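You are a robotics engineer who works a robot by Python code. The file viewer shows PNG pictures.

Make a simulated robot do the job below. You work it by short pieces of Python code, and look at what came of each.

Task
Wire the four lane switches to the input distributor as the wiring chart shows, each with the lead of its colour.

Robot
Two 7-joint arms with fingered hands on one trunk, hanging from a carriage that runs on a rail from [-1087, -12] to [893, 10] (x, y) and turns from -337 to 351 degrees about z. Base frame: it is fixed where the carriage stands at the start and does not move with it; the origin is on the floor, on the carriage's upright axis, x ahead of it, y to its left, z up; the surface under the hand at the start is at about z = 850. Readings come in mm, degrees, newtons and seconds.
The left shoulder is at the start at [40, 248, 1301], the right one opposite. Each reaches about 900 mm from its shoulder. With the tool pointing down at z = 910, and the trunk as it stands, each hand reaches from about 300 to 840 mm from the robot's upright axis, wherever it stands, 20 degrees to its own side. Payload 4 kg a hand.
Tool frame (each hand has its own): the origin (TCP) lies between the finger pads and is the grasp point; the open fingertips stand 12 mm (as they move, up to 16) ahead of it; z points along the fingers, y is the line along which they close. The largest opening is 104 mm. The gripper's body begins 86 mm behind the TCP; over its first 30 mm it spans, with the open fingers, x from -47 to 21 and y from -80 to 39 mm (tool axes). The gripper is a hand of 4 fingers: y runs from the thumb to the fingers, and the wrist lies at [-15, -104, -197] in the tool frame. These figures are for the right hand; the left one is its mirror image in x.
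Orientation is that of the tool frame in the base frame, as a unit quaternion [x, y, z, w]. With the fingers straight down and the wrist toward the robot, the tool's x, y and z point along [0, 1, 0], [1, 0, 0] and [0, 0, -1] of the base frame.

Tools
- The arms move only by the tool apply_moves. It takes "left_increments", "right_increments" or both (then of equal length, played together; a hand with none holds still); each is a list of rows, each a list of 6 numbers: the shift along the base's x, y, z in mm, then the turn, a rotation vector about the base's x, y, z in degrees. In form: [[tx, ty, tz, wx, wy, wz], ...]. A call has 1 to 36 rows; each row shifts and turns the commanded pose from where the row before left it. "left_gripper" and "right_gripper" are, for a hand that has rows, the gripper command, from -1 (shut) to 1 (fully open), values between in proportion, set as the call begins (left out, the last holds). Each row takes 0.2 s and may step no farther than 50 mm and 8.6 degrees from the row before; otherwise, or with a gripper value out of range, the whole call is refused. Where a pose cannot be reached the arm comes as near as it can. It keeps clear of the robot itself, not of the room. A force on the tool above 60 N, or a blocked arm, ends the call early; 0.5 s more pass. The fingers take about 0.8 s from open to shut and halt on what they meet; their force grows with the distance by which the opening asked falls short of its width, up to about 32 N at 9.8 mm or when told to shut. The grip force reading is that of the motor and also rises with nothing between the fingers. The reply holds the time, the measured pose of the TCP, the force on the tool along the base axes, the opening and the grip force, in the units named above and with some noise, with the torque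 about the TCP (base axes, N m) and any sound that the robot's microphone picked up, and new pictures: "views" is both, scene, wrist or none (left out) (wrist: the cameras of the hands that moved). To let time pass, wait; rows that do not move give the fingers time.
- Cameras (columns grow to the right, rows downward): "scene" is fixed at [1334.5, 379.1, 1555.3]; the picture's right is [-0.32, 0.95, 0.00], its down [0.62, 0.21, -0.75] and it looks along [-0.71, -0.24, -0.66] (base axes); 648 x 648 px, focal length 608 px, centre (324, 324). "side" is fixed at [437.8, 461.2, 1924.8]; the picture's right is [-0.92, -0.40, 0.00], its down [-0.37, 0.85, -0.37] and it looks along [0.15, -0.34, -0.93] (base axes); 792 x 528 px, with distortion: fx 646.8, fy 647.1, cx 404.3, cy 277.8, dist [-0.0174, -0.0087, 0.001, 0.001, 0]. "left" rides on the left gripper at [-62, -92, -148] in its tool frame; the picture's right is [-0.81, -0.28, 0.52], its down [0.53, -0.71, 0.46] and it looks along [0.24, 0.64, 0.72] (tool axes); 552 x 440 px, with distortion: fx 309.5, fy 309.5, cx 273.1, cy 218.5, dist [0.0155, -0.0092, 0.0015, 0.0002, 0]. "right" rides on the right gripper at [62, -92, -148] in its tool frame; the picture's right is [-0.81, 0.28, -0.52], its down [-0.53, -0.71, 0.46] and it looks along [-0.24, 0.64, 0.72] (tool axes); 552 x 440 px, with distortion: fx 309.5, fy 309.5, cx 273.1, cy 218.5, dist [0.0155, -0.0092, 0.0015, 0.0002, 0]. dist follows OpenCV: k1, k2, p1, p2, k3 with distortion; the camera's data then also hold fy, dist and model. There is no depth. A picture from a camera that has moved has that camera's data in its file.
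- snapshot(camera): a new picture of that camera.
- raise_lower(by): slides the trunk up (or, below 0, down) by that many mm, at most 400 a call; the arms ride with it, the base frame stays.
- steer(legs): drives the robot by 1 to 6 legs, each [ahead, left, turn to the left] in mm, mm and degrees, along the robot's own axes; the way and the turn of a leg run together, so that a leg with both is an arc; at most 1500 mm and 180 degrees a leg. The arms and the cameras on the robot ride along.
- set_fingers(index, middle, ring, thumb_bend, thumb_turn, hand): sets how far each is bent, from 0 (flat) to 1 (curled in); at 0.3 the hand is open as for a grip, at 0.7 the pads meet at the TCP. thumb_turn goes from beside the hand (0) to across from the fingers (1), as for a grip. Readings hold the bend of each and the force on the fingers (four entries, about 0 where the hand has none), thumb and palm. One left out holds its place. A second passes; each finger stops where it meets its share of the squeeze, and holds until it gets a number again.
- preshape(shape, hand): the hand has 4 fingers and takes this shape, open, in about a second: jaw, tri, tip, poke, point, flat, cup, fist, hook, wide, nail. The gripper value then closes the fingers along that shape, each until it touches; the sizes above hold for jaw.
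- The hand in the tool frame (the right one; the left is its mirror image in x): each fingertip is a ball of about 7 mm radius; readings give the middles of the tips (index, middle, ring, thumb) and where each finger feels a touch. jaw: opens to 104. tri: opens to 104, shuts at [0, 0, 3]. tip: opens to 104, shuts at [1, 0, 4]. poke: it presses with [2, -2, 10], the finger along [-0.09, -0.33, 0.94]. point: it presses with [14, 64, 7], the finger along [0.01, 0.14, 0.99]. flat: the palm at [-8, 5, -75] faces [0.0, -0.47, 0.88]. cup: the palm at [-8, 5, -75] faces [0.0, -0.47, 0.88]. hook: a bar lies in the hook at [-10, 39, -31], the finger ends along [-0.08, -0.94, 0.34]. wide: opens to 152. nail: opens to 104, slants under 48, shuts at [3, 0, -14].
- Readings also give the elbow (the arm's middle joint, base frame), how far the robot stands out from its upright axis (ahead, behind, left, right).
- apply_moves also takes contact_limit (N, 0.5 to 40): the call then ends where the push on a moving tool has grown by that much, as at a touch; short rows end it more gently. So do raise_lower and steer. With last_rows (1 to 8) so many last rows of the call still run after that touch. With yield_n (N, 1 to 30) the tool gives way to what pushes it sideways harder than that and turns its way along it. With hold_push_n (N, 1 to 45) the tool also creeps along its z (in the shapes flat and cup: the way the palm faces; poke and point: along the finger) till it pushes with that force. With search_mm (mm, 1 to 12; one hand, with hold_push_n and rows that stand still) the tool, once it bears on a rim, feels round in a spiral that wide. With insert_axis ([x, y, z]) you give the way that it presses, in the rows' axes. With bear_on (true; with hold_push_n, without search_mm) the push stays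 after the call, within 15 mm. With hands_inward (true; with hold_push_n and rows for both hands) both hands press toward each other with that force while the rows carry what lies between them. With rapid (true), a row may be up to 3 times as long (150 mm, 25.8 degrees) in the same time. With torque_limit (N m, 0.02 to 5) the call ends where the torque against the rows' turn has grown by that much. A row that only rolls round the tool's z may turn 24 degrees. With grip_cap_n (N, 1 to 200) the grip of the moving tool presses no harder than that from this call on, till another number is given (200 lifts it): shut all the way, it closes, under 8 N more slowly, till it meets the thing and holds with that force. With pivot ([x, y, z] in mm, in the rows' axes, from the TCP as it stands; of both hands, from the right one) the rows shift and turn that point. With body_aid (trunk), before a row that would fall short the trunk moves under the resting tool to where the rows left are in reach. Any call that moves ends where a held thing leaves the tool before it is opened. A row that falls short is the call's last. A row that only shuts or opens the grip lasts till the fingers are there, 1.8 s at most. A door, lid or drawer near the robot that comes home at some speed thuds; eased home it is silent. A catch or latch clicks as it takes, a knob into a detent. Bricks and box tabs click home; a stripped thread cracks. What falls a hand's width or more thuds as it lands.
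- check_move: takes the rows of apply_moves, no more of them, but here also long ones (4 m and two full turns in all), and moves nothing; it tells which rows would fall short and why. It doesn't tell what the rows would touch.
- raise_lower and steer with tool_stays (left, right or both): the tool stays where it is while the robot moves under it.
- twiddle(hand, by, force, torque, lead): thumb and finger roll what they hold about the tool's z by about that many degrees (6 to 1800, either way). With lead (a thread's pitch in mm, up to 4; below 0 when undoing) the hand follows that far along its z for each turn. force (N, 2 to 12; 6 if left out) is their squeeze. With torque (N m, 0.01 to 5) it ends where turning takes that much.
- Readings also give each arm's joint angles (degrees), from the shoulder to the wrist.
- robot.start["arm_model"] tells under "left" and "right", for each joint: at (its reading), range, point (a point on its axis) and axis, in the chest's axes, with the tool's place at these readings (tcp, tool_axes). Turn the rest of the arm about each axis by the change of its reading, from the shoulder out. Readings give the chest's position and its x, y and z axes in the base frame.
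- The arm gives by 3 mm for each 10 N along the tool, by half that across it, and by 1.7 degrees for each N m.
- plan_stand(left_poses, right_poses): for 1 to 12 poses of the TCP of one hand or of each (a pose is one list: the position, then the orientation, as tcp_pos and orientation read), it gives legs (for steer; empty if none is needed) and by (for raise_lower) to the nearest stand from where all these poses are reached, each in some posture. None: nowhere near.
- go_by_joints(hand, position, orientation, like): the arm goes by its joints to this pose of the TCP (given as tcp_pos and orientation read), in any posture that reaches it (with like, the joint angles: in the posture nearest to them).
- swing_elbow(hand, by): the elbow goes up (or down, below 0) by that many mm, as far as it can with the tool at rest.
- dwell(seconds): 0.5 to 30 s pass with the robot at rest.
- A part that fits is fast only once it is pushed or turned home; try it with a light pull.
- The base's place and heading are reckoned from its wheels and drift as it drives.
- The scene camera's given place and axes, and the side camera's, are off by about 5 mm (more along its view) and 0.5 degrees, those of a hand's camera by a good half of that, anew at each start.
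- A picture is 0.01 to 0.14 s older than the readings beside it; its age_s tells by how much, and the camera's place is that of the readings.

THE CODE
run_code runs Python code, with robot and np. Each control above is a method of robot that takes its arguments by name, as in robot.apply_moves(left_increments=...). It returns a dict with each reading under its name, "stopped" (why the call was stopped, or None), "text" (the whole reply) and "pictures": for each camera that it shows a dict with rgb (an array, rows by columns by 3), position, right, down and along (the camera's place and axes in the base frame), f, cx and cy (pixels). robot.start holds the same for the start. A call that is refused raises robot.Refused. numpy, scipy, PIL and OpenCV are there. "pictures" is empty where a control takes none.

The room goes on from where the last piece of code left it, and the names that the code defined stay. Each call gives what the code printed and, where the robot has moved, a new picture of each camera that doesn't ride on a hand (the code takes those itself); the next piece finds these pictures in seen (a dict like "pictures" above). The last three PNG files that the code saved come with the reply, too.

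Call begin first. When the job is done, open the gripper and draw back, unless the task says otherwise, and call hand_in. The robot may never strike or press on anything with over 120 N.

Request:
begin()

```text
The code runs in /workdir/runs/start0.
clock: 0.0
left_tcp_pos: [524.9, 351.1, 1180.6]
left_orientation: [0.707, 0.707, 0.0, 0.0]
left_force: [-1.0, -0.8, -0.1]
left_torque: [-0.01, 0.0, 0.01]
left_width: 103.7
left_grasp_force: 0.0
left_shape: jaw
left_bend: [0.3, 0.3, 0.3, 0.3, 0.97]
left_finger forces: [0.1, 0.0, 0.0, 0.0, 0.0, 0.0]
left_fingertips: [[-6.2, 58.3, 3.4], [10.7, 59.3, 3.8], [28.8, 59.8, 0.3], [-0.4, -58.9, 1.4]]
left_joint angles: [34.2, 35.2, 1.5, 117.2, 37.9, -110.1, 15.1]
left_elbow: [215.3, 435.8, 1097.5]
right_tcp_pos: [525.9, -108.3, 1139.7]
right_orientation: [0.707, 0.707, 0.0, 0.0]
right_force: [-0.3, -0.1, -0.4]
right_torque: [-0.01, -0.01, 0.0]
right_width: 103.4
right_grasp_force: 0.0
right_shape: jaw
right_bend: [0.3, 0.3, 0.3, 0.3, 0.97]
right_finger forces: [0.1, 0.0, 0.1, 0.1, 0.0, 0.0]
right_fingertips: [[6.2, 58.1, 3.0], [-12.0, 58.8, 4.0], [-28.0, 58.6, 0.7], [-0.1, -59.6, 2.1]]
right_joint angles: [38.7, 8.7, -25.8, 117.5, 9.5, -115.0, 29.8]
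right_elbow: [264.9, -285.0, 1066.4]
trunk travel left (down, up): [-423.0, 340.0]
robot x, y, heading: [0.4, 2.8, 0.1]
stands out: [603.0, 94.0, 511.0, 351.0]
chest position: [-0.9, -0.8, 1299.7]
chest axes: [[1.0, 0.0, 0.0], [0.0, 1.0, 0.0], [0.0, 0.0, 1.0]]
at 0 s; pictures: scene, side
```

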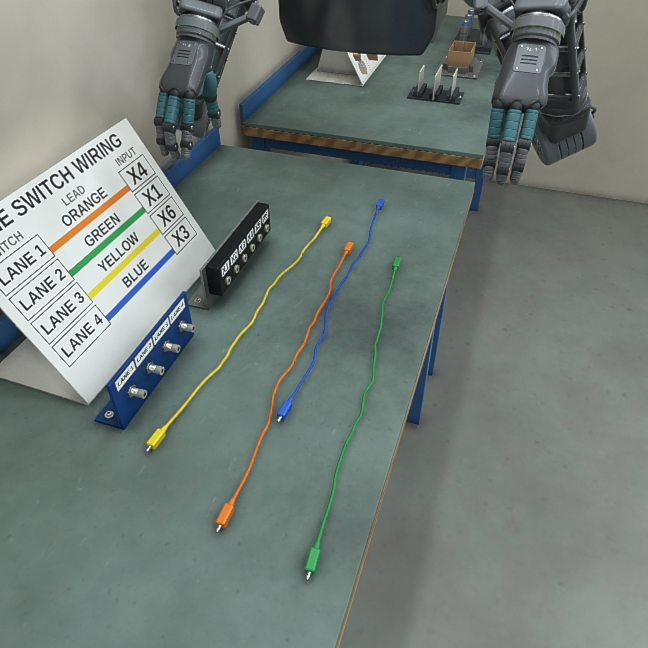

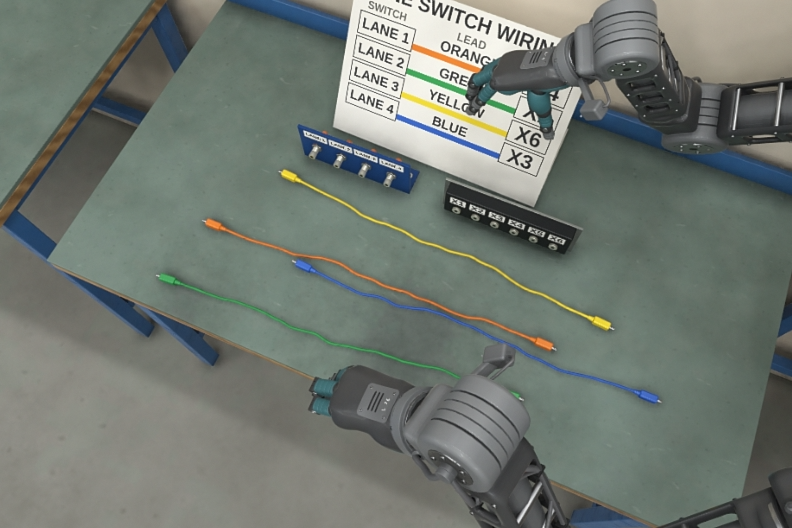

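```python
import numpy as np, cv2, json
from PIL import Image
print(robot.start.keys())
print(robot.start['arm_model'])
P=robot.start['pictures']
for k,v in P.items():
    print(k,{a:(b if a!='rgb' else b.shape) for a,b in v.items()})
def save(a,name,crop=None,s=1):
    im=Image.fromarray(np.asarray(a).astype(np.uint8))
    if crop: im=im.crop(crop)
    if s!=1: im=im.resize((int(im.width*s),int(im.height*s)),Image.LANCZOS)
    im.save(name)
save(P['scene']['rgb'],'a.png',(0,100,330,460),3)
save(P['side']['rgb'],'b.png',(270,0,630,300),3)
```

```text
dict_keys(['stopped', 'text', 'clock', 'left_tcp_pos', 'left_orientation', 'left_force', 'left_torque', 'left_width', 'left_grasp_force', 'left_shape', 'left_bend', 'left_finger forces', 'left_fingertips', 'left_joint angles', 'left_elbow', 'right_tcp_pos', 'right_orientation', 'right_force', 'right_torque', 'right_width', 'right_grasp_force', 'right_shape', 'right_bend', 'right_finger forces', 'right_fingertips', 'right_joint angles', 'right_elbow', 'trunk travel left (down, up)', 'robot x, y, heading', 'stands out', 'chest position', 'chest axes', 'pictures', 'arm_model'])
{'left': {'at': [34.23, 35.16, 1.51, 117.24, 37.86, -110.14, 15.1], 'range': [[-66.0, 170.0], [-23.0, 147.0], [-147.0, 147.0], [2.0, 144.0], [-164.0, 164.0], [-115.0, 115.0], [-172.0, 172.0]], 'point': [[40.0, 176.5, 0.0], [40.0, 248.3, 0.0], [84.8, 304.3, -65.8], [214.4, 435.8, -201.6], [296.6, 424.3, -119.7], [420.1, 365.9, 76.4], [453.2, 365.9, 32.5]], 'axis': [[0.0, -1.0, 0.0], [0.8268, 0.0, 0.5625], [-0.4599, -0.5758, 0.676], [0.3455, -0.8173, -0.4611], [-0.5168, 0.2444, -0.8205], [-0.2079, -0.9655, -0.1567], [-0.6018, 0.0, 0.7986]], 'slides': [False, False, False, False, False, False, False], 'tcp': [524.6, 350.9, -120.9], 'tool_axes': [[-0.0001,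 1.0, 0.0], [1.0, 0.0001, 0.0], [0.0, 0.0, -1.0]]}, 'right': {'at': [38.71, 8.74, -25.76, 117.54, 9.51, -114.97, 29.83], 'range': [[-66.0, 170.0], [-23.0, 147.0], [-147.0, 147.0], [2.0, 144.0], [-164.0, 164.0], [-115.0, 115.0], [-172.0, 172.0]], 'point': [[40.0, -176.5, 0.0], [40.0, -248.3, 0.0], [100.2, -263.1, -75.1], [263.4, -284.4, -234.5], [333.0, -231.7, -157.1], [422.4, -123.9, 36.6], [455.5, -123.9, -7.4]], 'axis': [[0.0, -1.0, 0.0], [-0.7803, 0.0, -0.6253], [0.6181, -0.152, -0.7713], [0.2535, -0.8902, 0.3786], [0.3741, 0.4511, 0.8103], [0.3974, -0.8674, 0.2994], [0.6017, 0.0, -0.7987]], 'slides': [False, False, False, False, False, False, False], 'tcp': [526.8, -108.9, -160.7], 'tool_axes': [[-0.0002, 1.0, -0.0001], [1.0, 0.0002, -0.0001], [-0.0001, -0.0001, -1.0]]}}
scene {'position': array([1334.5,  379.1, 1555.3]), 'right': array([-0.3236,  0.9462,  0.    ]), 'down': array([ 0.6208,  0.2123, -0.7547]), 'along': array([-0.7141, -0.2442, -0.6561]), 'f': 608.4, 'cx': 324.0, 'cy': 324.0, 'age_s': 0.042, 'rgb': (648, 648, 3)}
right {'position': array([ 433.2,  -47.2, 1286.6]), 'right': array([ 0.2742, -0.81  ,  0.5183]), 'down': array([-0.7139, -0.5326, -0.4545]), 'along': array([ 0.6442, -0.2454, -0.7244]), 'f': 309.5, 'cx': 273.1, 'cy': 218.5, 'fy': 309.5, 'dist': array([ 0.0155, -0.0092,  0.0015,  0.0002,  0.    ]), 'model': 'radial', 'age_s': 0.023, 'rgb': (440, 552, 3)}
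left {'position': array([ 431. ,  288.2, 1327.9]), 'right': array([-0.2744, -0.8109, -0.5168]), 'down': array([-0.7132,  0.5321, -0.4563]), 'along': array([ 0.6449,  0.2434, -0.7244]), 'f': 309.5, 'cx': 273.1, 'cy': 218.5, 'fy': 309.5, 'dist': array([ 0.0155, -0.0092,  0.0015,  0.0002,  0.    ]), 'model': 'radial', 'age_s': 0.038, 'rgb': (440, 552, 3)}
side {'position': array([ 437.8,  461.2, 1924.8]), 'right': array([-0.9184, -0.3956,  0.    ]), 'down': array([-0.3674,  0.8528, -0.3711]), 'along': array([ 0.1468, -0.3409, -0.9286]), 'f': 646.8, 'cx': 404.3, 'cy': 277.8, 'fy': 647.1, 'dist': array([-0.0174, -0.0087,  0.001 ,  0.001 ,  0.    ]), 'model': 'radial', 'age_s': 0.028, 'rgb': (528, 792, 3)}
at 0 s; pictures: a.png, b.png
```

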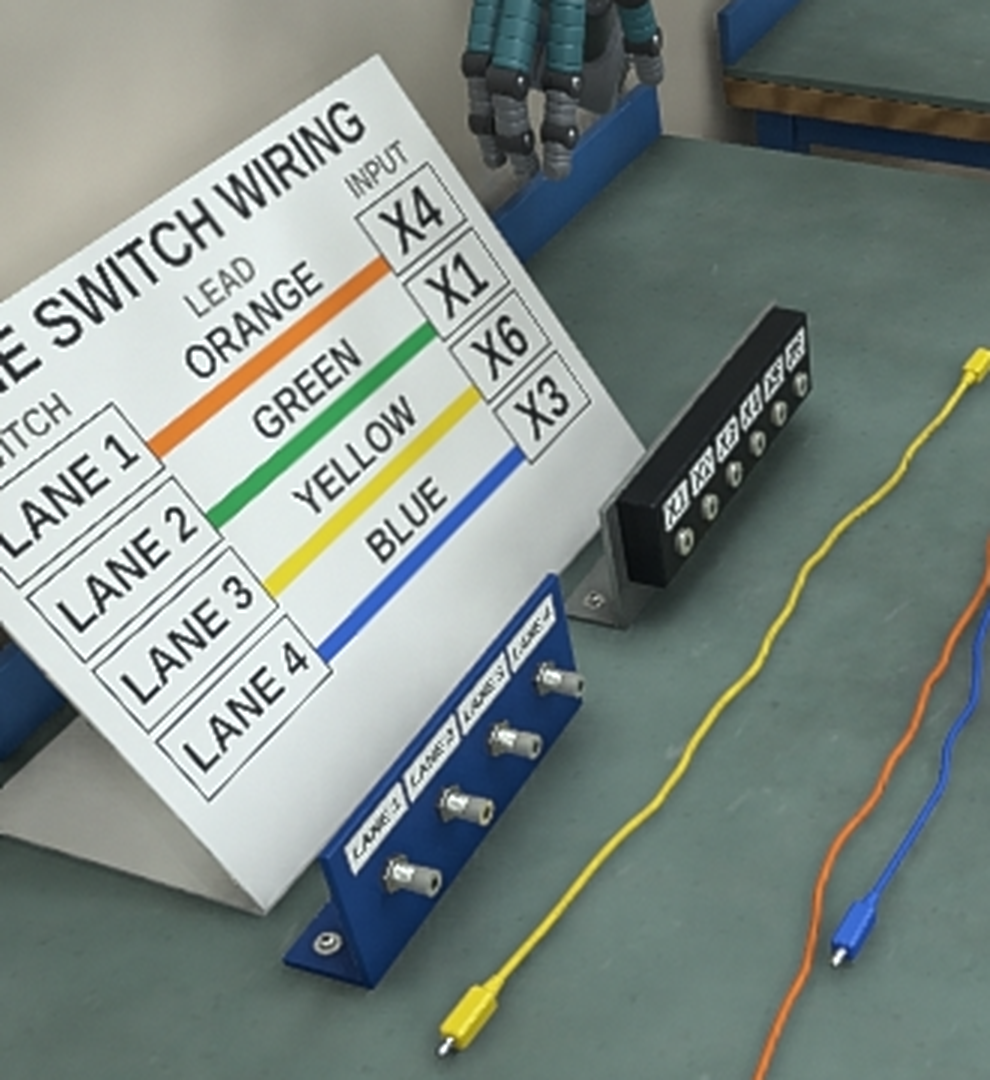

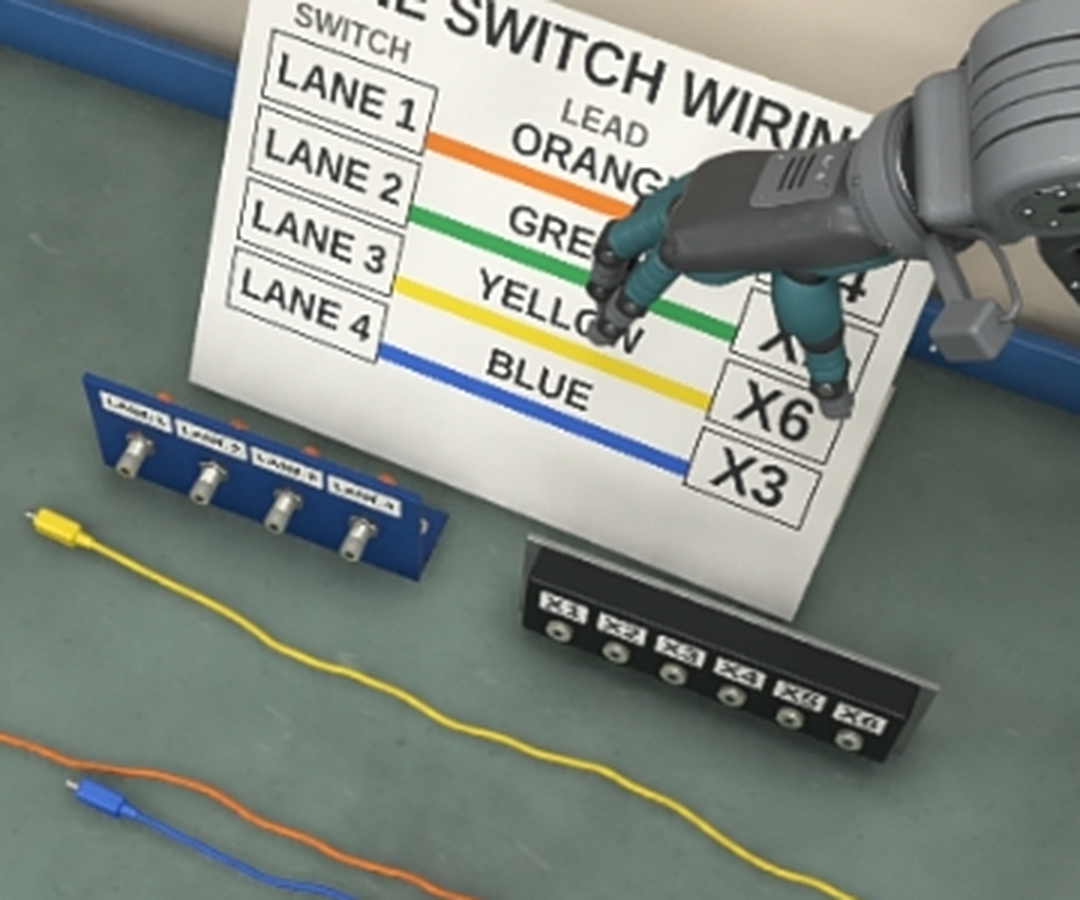

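```python
def ray(c,u,v):
    K=np.array([[c['f'],0,c['cx']],[0,c.get('fy',c['f']),c['cy']],[0,0,1]],float)
    d=np.array(c.get('dist',np.zeros(5)),float)
    p=cv2.undistortPoints(np.array([[[u,v]]],float),K,d)[0,0]
    r=p[0]*np.array(c['right'])+p[1]*np.array(c['down'])+np.array(c['along'])
    return np.array(c['position'],float), r/np.linalg.norm(r)
def onz(c,u,v,z):
    o,r=ray(c,u,v); return o+r*(z-o[2])/r[2]
def tri(obs):
    A=np.zeros((3,3));b=np.zeros(3);R=[]
    for c,u,v in obs:
        o,r=ray(c,u,v);M=np.eye(3)-np.outer(r,r);A+=M;b+=M@o;R.append((o,M))
    x=np.linalg.solve(A,b)
    return x,[round(float(np.linalg.norm(M@(x-o))),1) for o,M in R]
def proj(c,X):
    X=np.atleast_2d(np.array(X,float))-np.array(c['position'])
    Rm=np.array([c['right'],c['down'],c['along']]);Y=X@Rm.T
    K=np.array([[c['f'],0,c['cx']],[0,c.get('fy',c['f']),c['cy']],[0,0,1]],float)
    d=np.array(c.get('dist',np.zeros(5)),float)
    return cv2.projectPoints(Y,np.zeros(3),np.zeros(3),K,d)[0][:,0]
np.set_printoptions(precision=1,suppress=True,linewidth=150)
sc,sd=P['scene'],P['side']
def A(u,v): return (u/3-0.5+0.0,100+v/3-0.5)
def B(u,v): return (270+u/3-0.5,v/3-0.5)
for n,a,b in [('L1',(435,883),(126,469)),('L2',(488,813),(199,497)),('L3',(536,745),(274,525)),('L4',(579,686),(350,553)),
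  ('X1',(687,543),(559,631)),('X2',(713,508),(616,652)),('X3',(738,475),(673,674)),('X4',(760,444),(731,696)),('X5',(782,414),(790,719)),('X6',(803,385),(849,741))]:
    print(n,*tri([(sc,*A(*a)),(sd,*B(*b))]))
for n,a,b in [('yA',(156,439),(289,176)),('oA',(225,514),(213,225)),('bA',(284,409),(303,266)),('gA',(313,559),(167,279)),('yB',(326,222),(602,323)),('oB',(348,247),(545,344)),('bB',(379,205),(648,397))]:
    print(n,*tri([(sc,*a),(sd,*b)]))
print(onz(sc,397,263,857))
save(P['left']['rgb'],'a.png',None,2);save(P['right']['rgb'],'b.png',None,2)
```

```text
L1 [851.6 -64.9 901.4] [4.0, 4.0]
L2 [801.8 -64.7 901.6] [3.8, 3.8]
L3 [751.2 -64.8 903.1] [3.2, 3.2]
L4 [701.4 -66.1 902.1] [2.9, 2.9]
X1 [566.3 -66.4 902.7] [2.9, 2.9]
X2 [530.2 -66.2 903.8] [2.9, 2.9]
X3 [494.4 -65.6 904.6] [2.8, 2.8]
X4 [458.5 -66.2 904.4] [2.3, 2.3]
X5 [422.1 -66.4 904.4] [1.9, 1.9]
X6 [386.3 -66.5 905. ] [1.7, 1.7]
yA [889.7 -32.1 856.1] [3.4, 3.4]
oA [969.6 116.9 860.2] [3.3, 3.3]
bA [780.9 123.9 860.4] [2.6, 2.6]
gA [991.3 243.8 862.1] [4.1, 4.1]
yB [259.7  14.6 861.1] [1.6, 1.6]
oB [338.2  88.9 862.2] [1.1, 1.1]
bB [152.  105.5 860. ] [0.1, 0.1]
[353.8 196.3 857. ]
at 0 s; pictures: a.png, b.png
```

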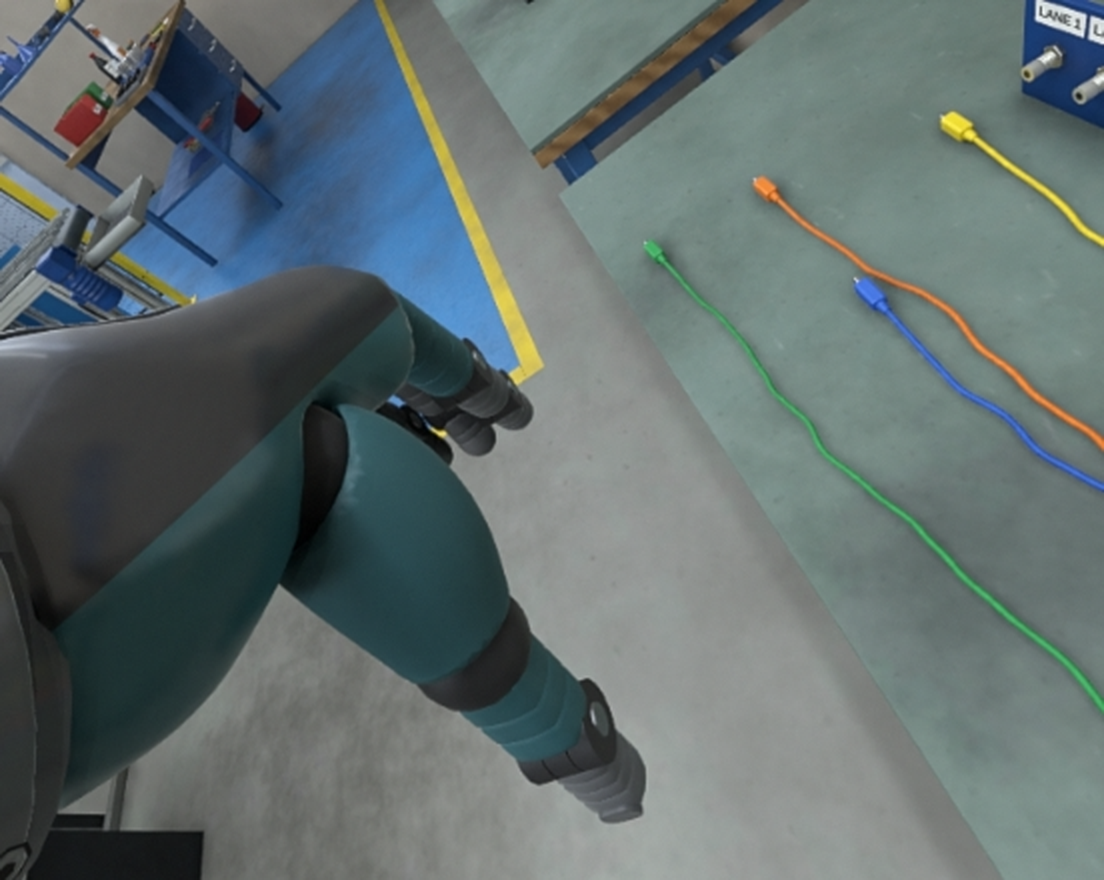

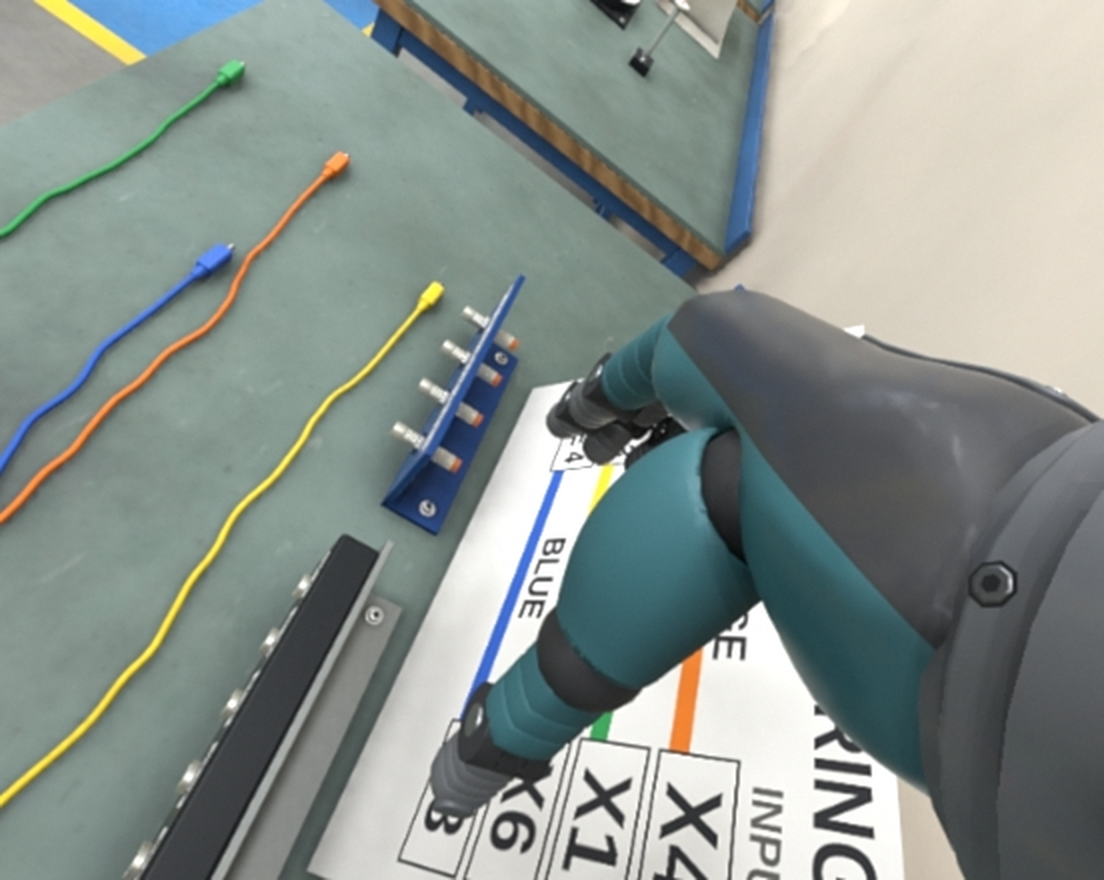

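```python
from scipy.spatial.transform import Rotation as Rot
S={'r':robot.start}
def upd(r):
    S['r']=r
    if r.get('stopped'): print('STOPPED:',r['stopped'])
    return r
def pose(h,r=None):
    r=r or S['r']
    return np.array(r[h+'_tcp_pos'],float),Rot.from_quat(r[h+'_orientation'])
for sh in ['tri','tip','nail']:
    r=upd(robot.preshape(shape=sh,hand='left'))
    print(sh,r['left_fingertips'],r['left_bend'],r['left_width'])
    s=robot.snapshot(camera='left')
    save(s['pictures']['left']['rgb'],f'{sh}.png',None,1.5)
print(s.keys()); print(s['text'])
```

```text
tri [[-9.3, 58.4, 2.3], [9.6, 59.6, 4.1], [25.3, -6.9, -51.2], [-0.4, -58.9, 1.4]] [0.31, 0.3, 0.93, 0.3, 0.97] 101.8
tip [[0.7, 57.1, 3.4], [9.1, -2.7, -41.9], [25.0, -7.3, -55.1], [-0.4, -58.9, 1.4]] [0.31, 0.9, 0.95, 0.3, 0.97] 101.8
nail [[0.7, 57.1, 3.4], [9.0, -2.5, -47.1], [25.0, -7.3, -55.1], [-0.2, -60.6, 2.1]] [0.31, 0.93, 0.95, 0.3, 0.97] 101.8
dict_keys(['stopped', 'text', 'taken', 'pictures'])
taken
at 3 s; pictures: scene, side, tri.png, tip.png, nail.png
```

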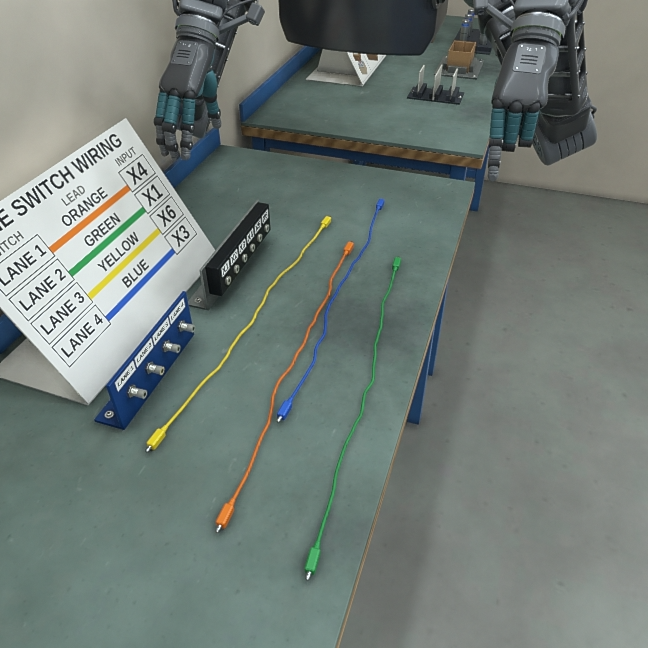

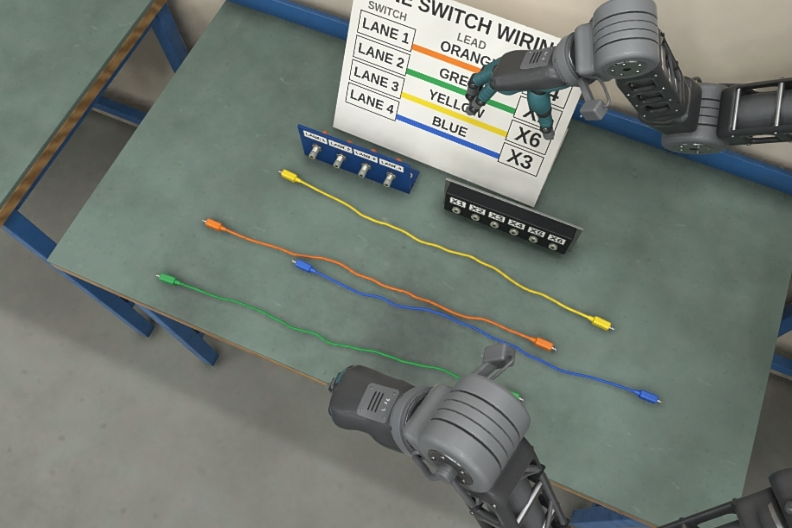

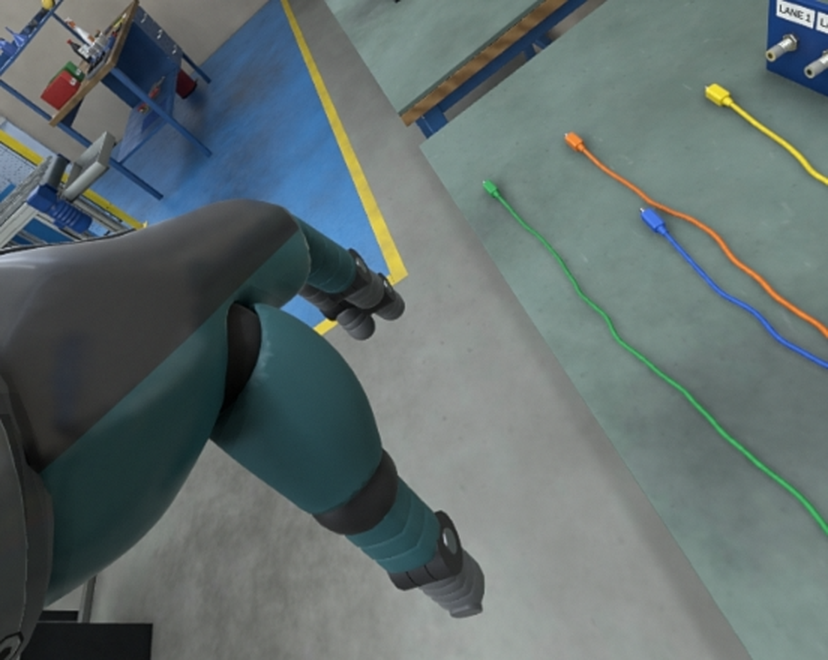

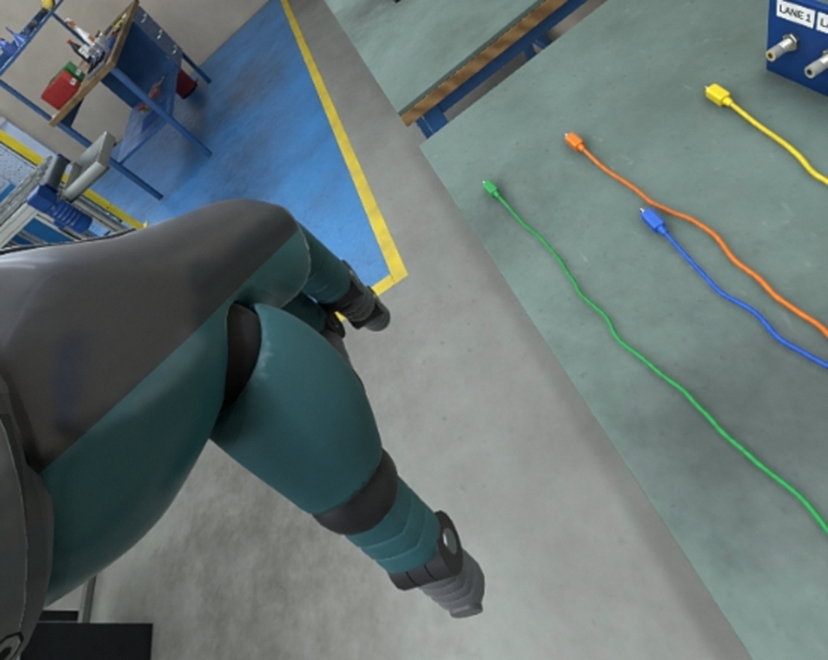

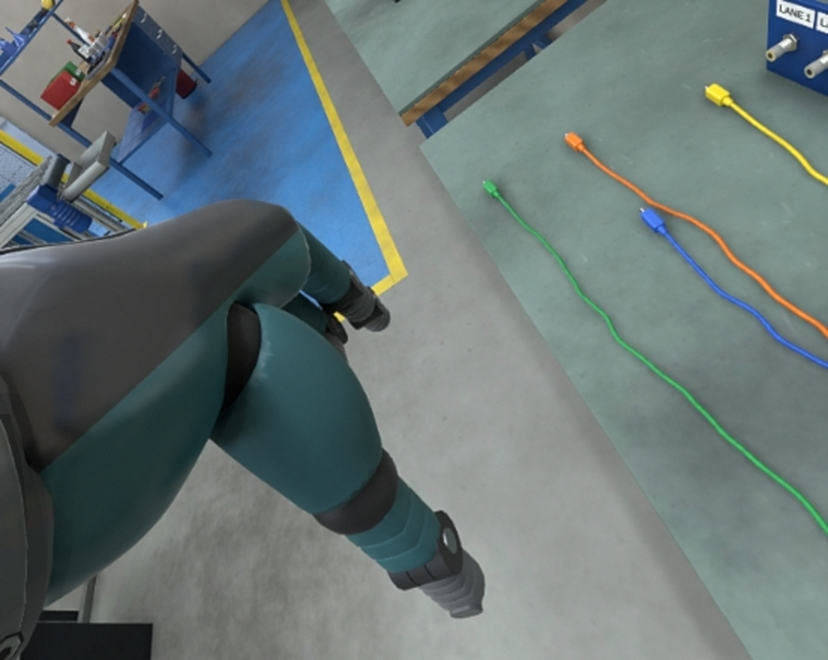

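```python
R0=Rot.from_quat([0.70710678,0.70710678,0,0])
def Rz(a): return Rot.from_euler('z',a,degrees=True)
def Rx(a): return Rot.from_euler('x',a,degrees=True)
def Ry(a): return Rot.from_euler('y',a,degrees=True)
def rows_to(p0,q0,p1,q1,step=30,ang=7,nmin=1):
    d=np.array(p1,float)-p0; w=(q1*q0.inv()).as_rotvec(degrees=True)
    n=max(nmin,int(np.ceil(np.linalg.norm(d)/step)),int(np.ceil(np.linalg.norm(w)/ang)))
    return [list(map(float,np.r_[d/n,w/n]))]*n
def go(h,p,q=None,step=30,ang=7,grip=None,still=1,check=True,**kw):
    p0,q0=pose(h)
    if q is None:q=q0
    rows=rows_to(p0,q0,p,q,step,ang)+[[0.]*6]*still
    r=None
    while rows:
        a={h+'_increments':rows[:36]};rows=rows[36:]
        if check:
            c=robot.check_move(**a)
            S['c']=c
            if not okcheck(c):
                print('CHECK:',c['text']); raise RuntimeError('unreachable')
        if grip is not None:a[h+'_gripper']=grip
        r=upd(robot.apply_moves(**a,**kw))
        if r['stopped']:break
    p1,q1=pose(h)
    print(h,'at',p1,'err',p1-np.array(p),'ang %.1f'%np.degrees((q1*q.inv()).magnitude()),'F',r[h+'_force'],'j',np.round(r[h+'_joint angles']).astype(int))
    return r
p0,q0=pose('left')
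c=robot.check_move(left_increments=rows_to(p0,q0,[450,130,980],R0))
print(c)
c=robot.check_move(left_increments=rows_to(p0,q0,[850,-40,900],R0))
print(c)
```

```text
{'stopped': None, 'text': 'every row is in reach\nleft fingertips at the last pose, as now bent (base frame): [[507.0, 130.0, 977.0], [447.0, 139.0, 1027.0], [443.0, 155.0, 1035.0], [390.0, 130.0, 978.0]]', 'every row is in reach': '', 'left fingertips at the last pose, as now bent (base frame)': [[507.0, 130.0, 977.0], [447.0, 139.0, 1027.0], [443.0, 155.0, 1035.0], [390.0, 130.0, 978.0]], 'pictures': {}}
{'stopped': None, 'text': 'left hand would fall short: row 16, 17, 18, 19, 20 (row 16: the arm is stretched; short by 9.0 mm and 0.0 degrees; no clear posture reaches the last pose from here; with body_aid the robot looks for a place from which the rows are in reach)\nleft fingertips at the last pose, as now bent (base frame): [[908.0, -41.0, 897.0], [848.0, -32.0, 947.0], [844.0, -16.0, 955.0], [791.0, -41.0, 898.0]]', 'left hand would fall short': 'row 16, 17, 18, 19, 20 (row 16: the arm is stretched; short by 9.0 mm and 0.0 degrees; no clear posture reaches the last pose from here; with body_aid the robot looks for a place from which the rows are in reach)', 'left fingertips at the last pose, as now bent (base frame)': [[908.0, -41.0, 897.0], [848.0, -32.0, 947.0], [844.0, -16.0, 955.0], [791.0, -41.0, 898.0]], 'pictures': {}}
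at 3 s; pictures: scene, side
```

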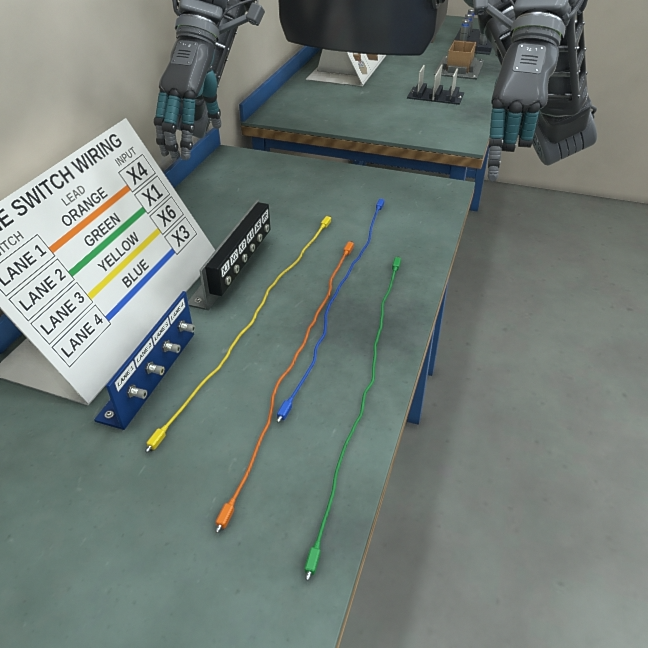

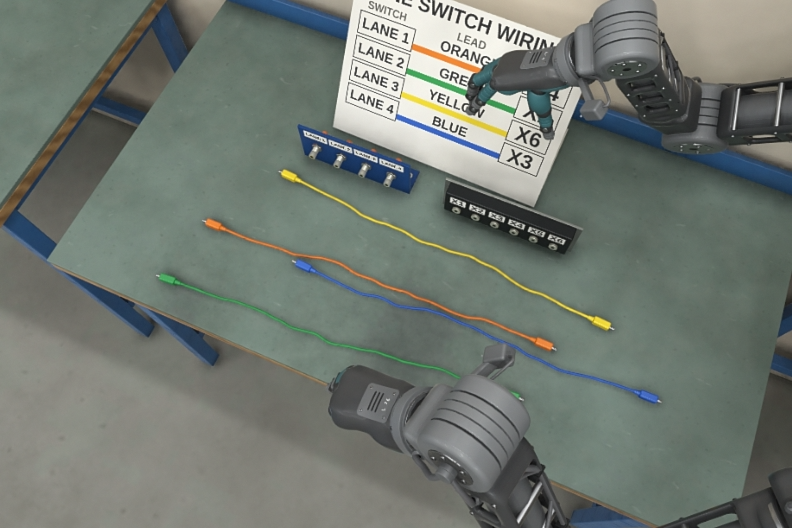

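```python
def okcheck(c): return 'every row is in reach' in c['text']
print('chart bottom L',tri([(sc,*A(264,912)),(sd,*B(190,380))]))
print('chart bottom R',onz(sd,*B(795,620),852))
print('chart top R',tri([(sc,*A(378,56)),(P['side'],590,55)]))
print('blue top',tri([(sc,*A(322,855)),(sd,*B(85,372))]),tri([(sc,*A(555,574)),(sd,*B(418,488))]))
print('dist top',tri([(sc,*A(603,512)),(sd,*B(530,536))]),tri([(sc,*A(775,305)),(sd,*B(937,686))]))
for u,v in [(48,263),(312,377),(739,527),(222,2),(780,195),(600,125)]: print(onz(sd,u,v,852))
robot.preshape(shape='tri',hand='left')
go('left',[430,110,960],R0,grip=-0.3)
def snap(cam,name=None,s=2,crop=None):
    c=robot.snapshot(camera=cam)['pictures'][cam]
    c=dict(c)
    if cam in('left','right'):
        c['tcp']=pose(cam)
    if name: save(c['rgb'],name,crop,s)
    return c
C={}
C['d1']=snap('left','a.png')
print(S['r']['text'])
```

```text
chart bottom L (array([ 862.6, -167.8,  854.2]), [3.3, 3.3])
chart bottom R [ 440.9 -161.5  852. ]
chart top R (array([ 447.7, -295.9, 1119.9]), [2.1, 2.1])
blue top (array([886.3, -93. , 946.3]), [3.9, 3.9]) (array([669.3, -93. , 950.5]), [5.7, 5.7])
dist top (array([599.9, -98.4, 940.7]), [2.4, 2.4]) (array([353.3, -98.8, 941.7]), [2.3, 2.3])
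[1213.7  296.6  852. ]
[679.1 294.  852. ]
[-36.2 244.6 852. ]
[1226.2 -368.1  852. ]
[  20.8 -369.8  852. ]
[ 380.8 -384.7  852. ]
left at [430.1 110.6 959.2] err [ 0.1  0.6 -0.8] ang 0.1 F [0.2, -0.7, -0.5] j [ 13  29 -40 130   4 -94  48]
clock: 6.5
left_tcp_pos: [430.1, 110.6, 959.2]
left_orientation: [0.707, 0.707, 0.0, -0.001]
left_force: [0.2, -0.7, -0.5]
left_torque: [0.01, -0.06, 0.02]
left_width: 34.9
left_grasp_force: 0.1
left_shape: tri
left_bend: [0.56, 0.56, 0.95, 0.57, 1.0]
left_finger forces: [0.0, 0.1, 0.0, 0.0, 0.0, 0.1]
left_fingertips: [[-9.0, 24.8, 4.2], [9.4, 25.2, 4.1], [25.6, -7.9, -54.3], [-0.5, -26.0, 2.7]]
left_joint angles: [13.3, 28.6, -40.0, 129.9, 4.4, -93.6, 47.9]
left_elbow: [129.5, 385.9, 1017.9]
right_tcp_pos: [526.0, -108.1, 1139.7]
right_orientation: [0.707, 0.707, 0.0, 0.0]
right_force: [0.5, 0.2, 0.3]
right_torque: [-0.03, 0.0, -0.05]
right_width: 103.4
right_grasp_force: 0.0
right_shape: jaw
right_bend: [0.3, 0.3, 0.3, 0.3, 0.97]
right_finger forces: [0.0, 0.0, 0.0, 0.0, 0.1, 0.0]
right_fingertips: [[6.2, 58.1, 3.0], [-12.0, 58.8, 4.0], [-28.0, 58.6, 0.7], [-0.1, -59.6, 2.1]]
right_joint angles: [38.7, 8.8, -25.8, 117.5, 9.5, -114.9, 29.8]
right_elbow: [265.2, -283.7, 1067.4]
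left joints allow a turn about the tool's z of: [250.0, -50.0]
trunk travel left (down, up): [-423.0, 340.0]
robot x, y, heading: [0.4, 2.8, 0.1]
stands out: [603.0, 94.0, 465.0, 351.0]
chest position: [-0.8, -0.7, 1300.0]
chest axes: [[1.0, 0.0, 0.0001], [0.0, 1.0, 0.0002], [-0.0001, -0.0002, 1.0]]
at 7 s; pictures: scene, side, a.png
```

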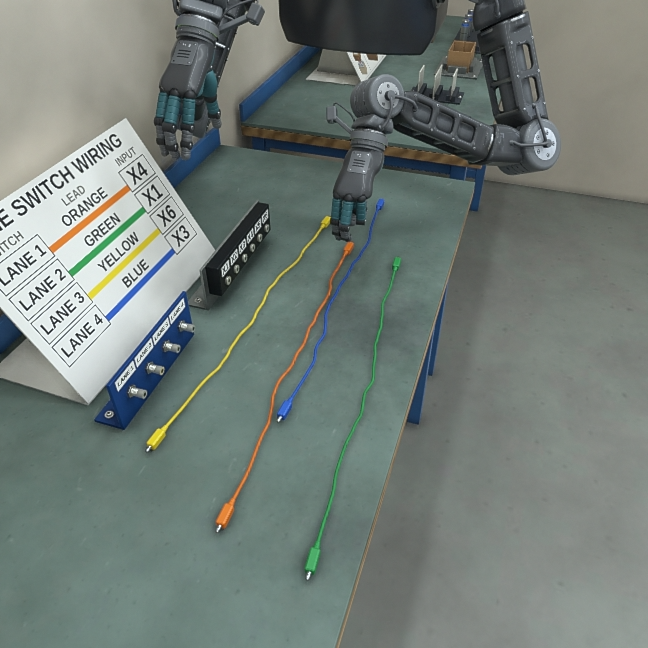

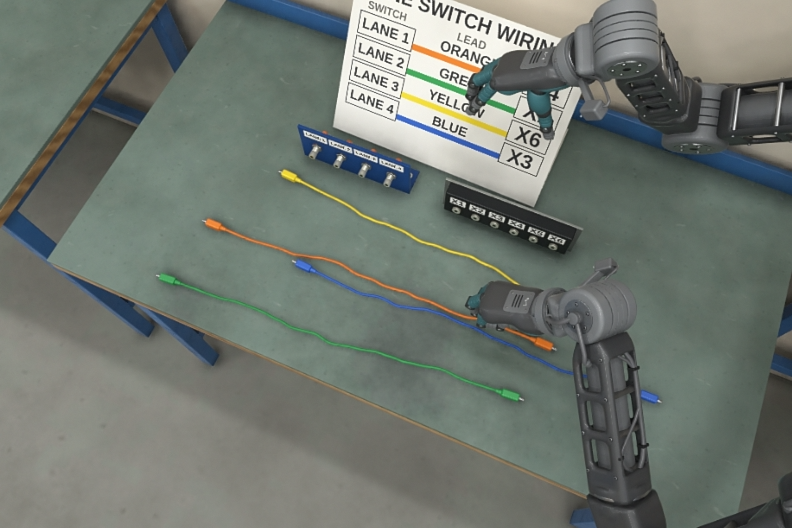

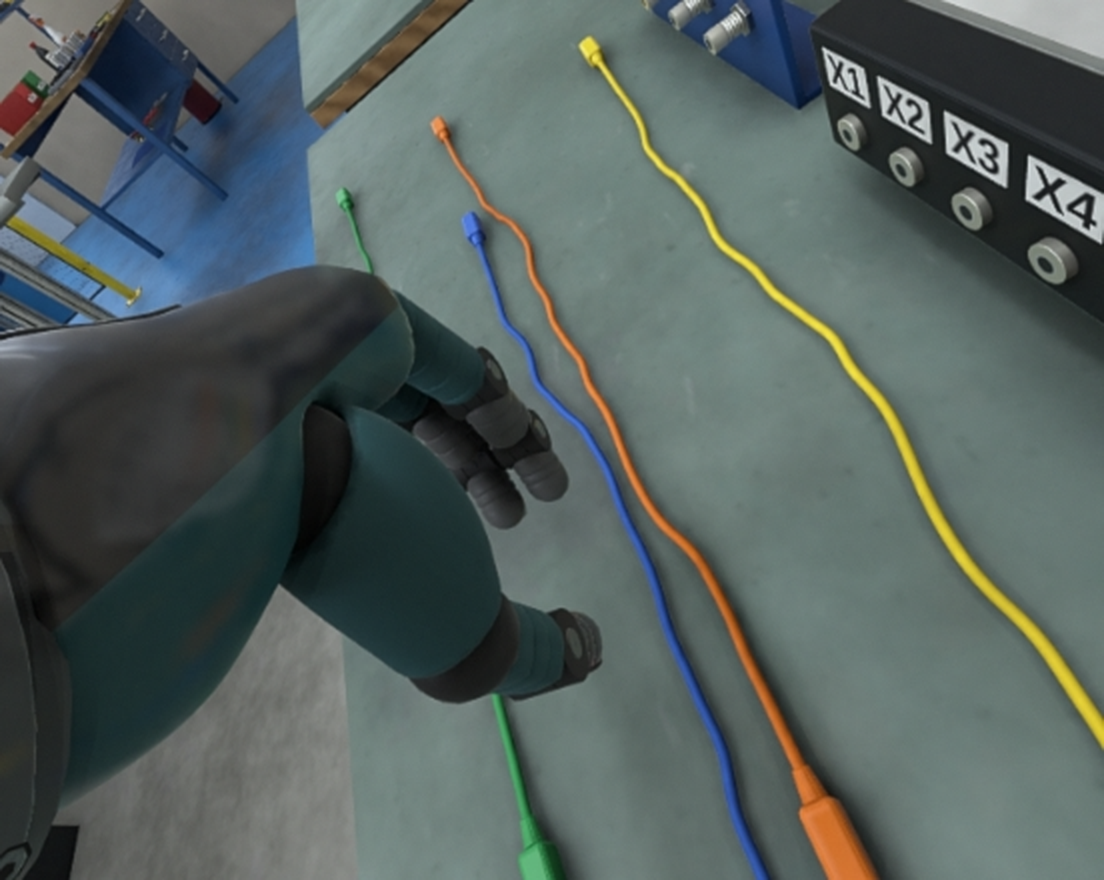

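```python
AM=robot.start['arm_model']
def fk(h,j,chest=None):
    m=AM[h];Rr=Rot.identity();t=np.zeros(3);pts=[]
    for i in range(7):
        p=np.array(m['point'][i]);a=np.array(m['axis'][i]);a=a/np.linalg.norm(a)
        pts.append(Rr.apply(p)+t)
        Ri=Rot.from_rotvec(a*np.radians(j[i]-m['at'][i]))
        t=Rr.apply(p-Ri.apply(p))+t;Rr=Rr*Ri
    tcp=Rr.apply(m['tcp'])+t;q=Rr*Rot.from_matrix(np.array(m['tool_axes']).T)
    c=np.array(S['r']['chest position']) if chest is None else np.array(chest)
    return tcp+c,q,np.array(pts)+c
print(fk('left',S['r']['left_joint angles'])[0],S['r']['left_tcp_pos'])
for j in ([80,3,0,40,0,-50,0],[80,3,0,50,0,-70,0],[75,3,-10,60,0,-80,10]):
    p,q,pts=fk('right',j);print(j,p,q.apply([0,0,1]),pts[3],pts[5])
save(seen['side']['rgb'],'a.png',(400,0,792,260),3)
C['r0']=snap('right','b.png')
```

```text
[430.  110.6 958.7] [430.1, 110.6, 959.2]
[80, 3, 0, 40, 0, -50, 0] [ 878.6 -277.2 1314.5] [ 0.5 -0.  -0.8] [ 363.6 -266.  1274. ] [ 683.1 -281.2 1423.1]
[80, 3, 0, 50, 0, -70, 0] [ 826.1 -274.3 1335.5] [ 0.4 -0.  -0.9] [ 363.6 -266.  1274. ] [ 652.4 -279.1 1476.4]
[75, 3, -10, 60, 0, -80, 10] [ 793.2 -229.2 1312.5] [ 0.3 -0.1 -0.9] [ 360.3 -260.7 1245.3] [ 631.8 -221.2 1467.2]
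at 7 s; pictures: a.png, b.png
```

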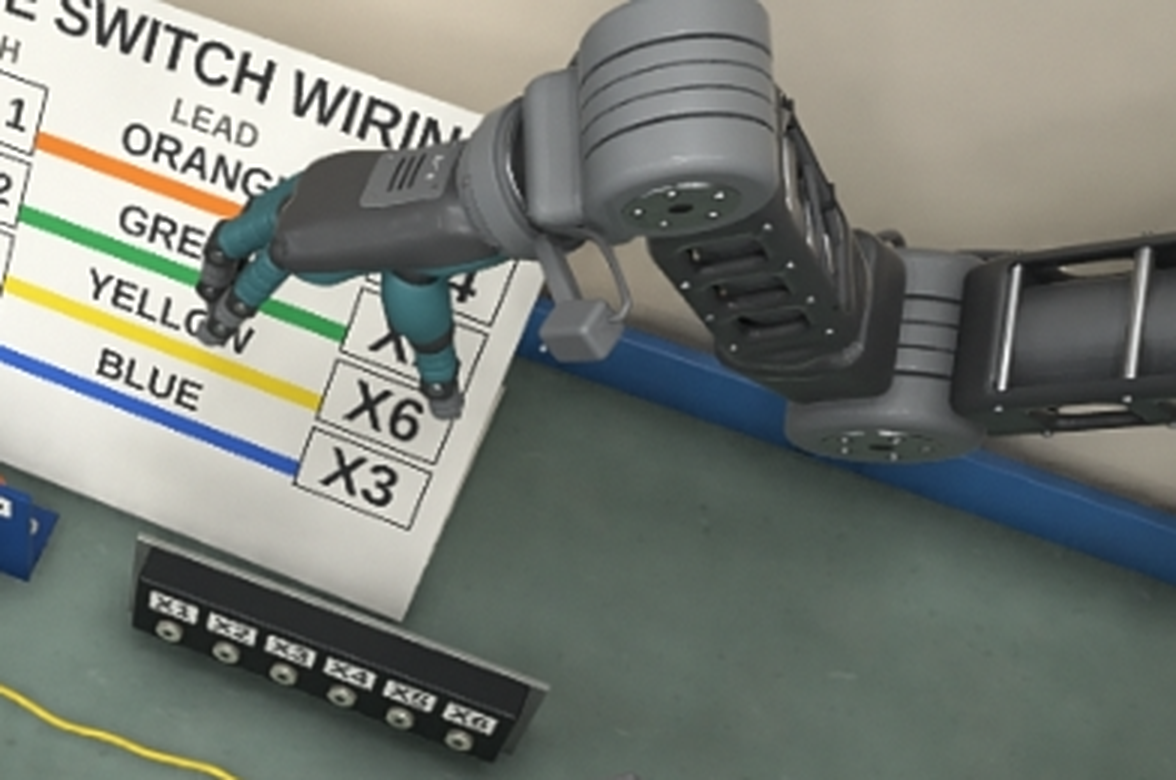

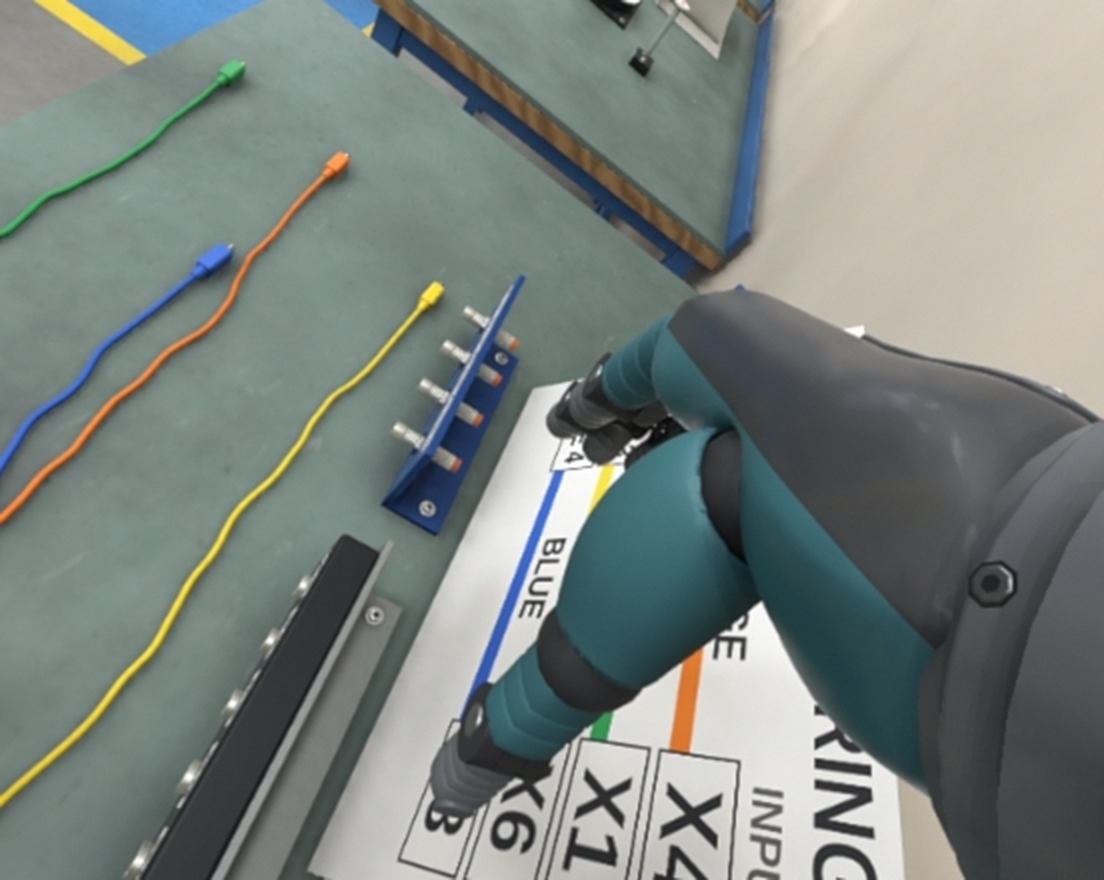

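```python
j=[82,0,-12,55,0,-70,10]
p,q,pts=fk('right',j);print(p,pts[3])
r=upd(robot.go_by_joints(hand='right',position=list(p),orientation=list(q.as_quat()),like=j))
print(r['right_tcp_pos'],r['right_joint angles'],r['right_elbow'],r['stands out'],r['right_force'])
# nominal camera in tool frame
c=C['d1'];p,q=c['tcp']
camT=q.inv().apply(c['position']-p);camR=q.inv().as_matrix()@np.array([c['right'],c['down'],c['along']]).T
print(camT,np.round(camR,3).tolist())
go('left',[420,40,950],Rx(-25)*R0)
C['d2']=snap('left','a.png')
go('left',[470,10,950],Rz(-35)*Rx(-20)*R0)
C['d3']=snap('left','b.png')
```

```text
[ 816.1 -184.4 1396.7] [ 364.7 -242.6 1284.6]
[816.3, -184.0, 1395.1] [88.3, 13.7, -40.4, 55.5, 23.2, -67.2, 24.4] [362.7, -305.1, 1315.1] [878.0, 94.0, 467.0, 386.0] [0.4, -0.9, -1.0]
[ -62.2  -92.8 -149. ] [[-0.811, 0.532, 0.243], [-0.274, -0.713, 0.645], [0.516, 0.457, 0.724]]
left at [419.7  38.9 950.6] err [-0.3 -1.1  0.6] ang 0.3 F [-0.3, 0.0, -0.8] j [  3  26 -35 129  12 -73  55]
left at [469.    9.1 950.1] err [-1.  -0.9  0.1] ang 0.4 F [-0.9, 0.1, -0.2] j [ 24  26 -40 110  46 -68  19]
at 12 s; pictures: scene, side, a.png, b.png
```

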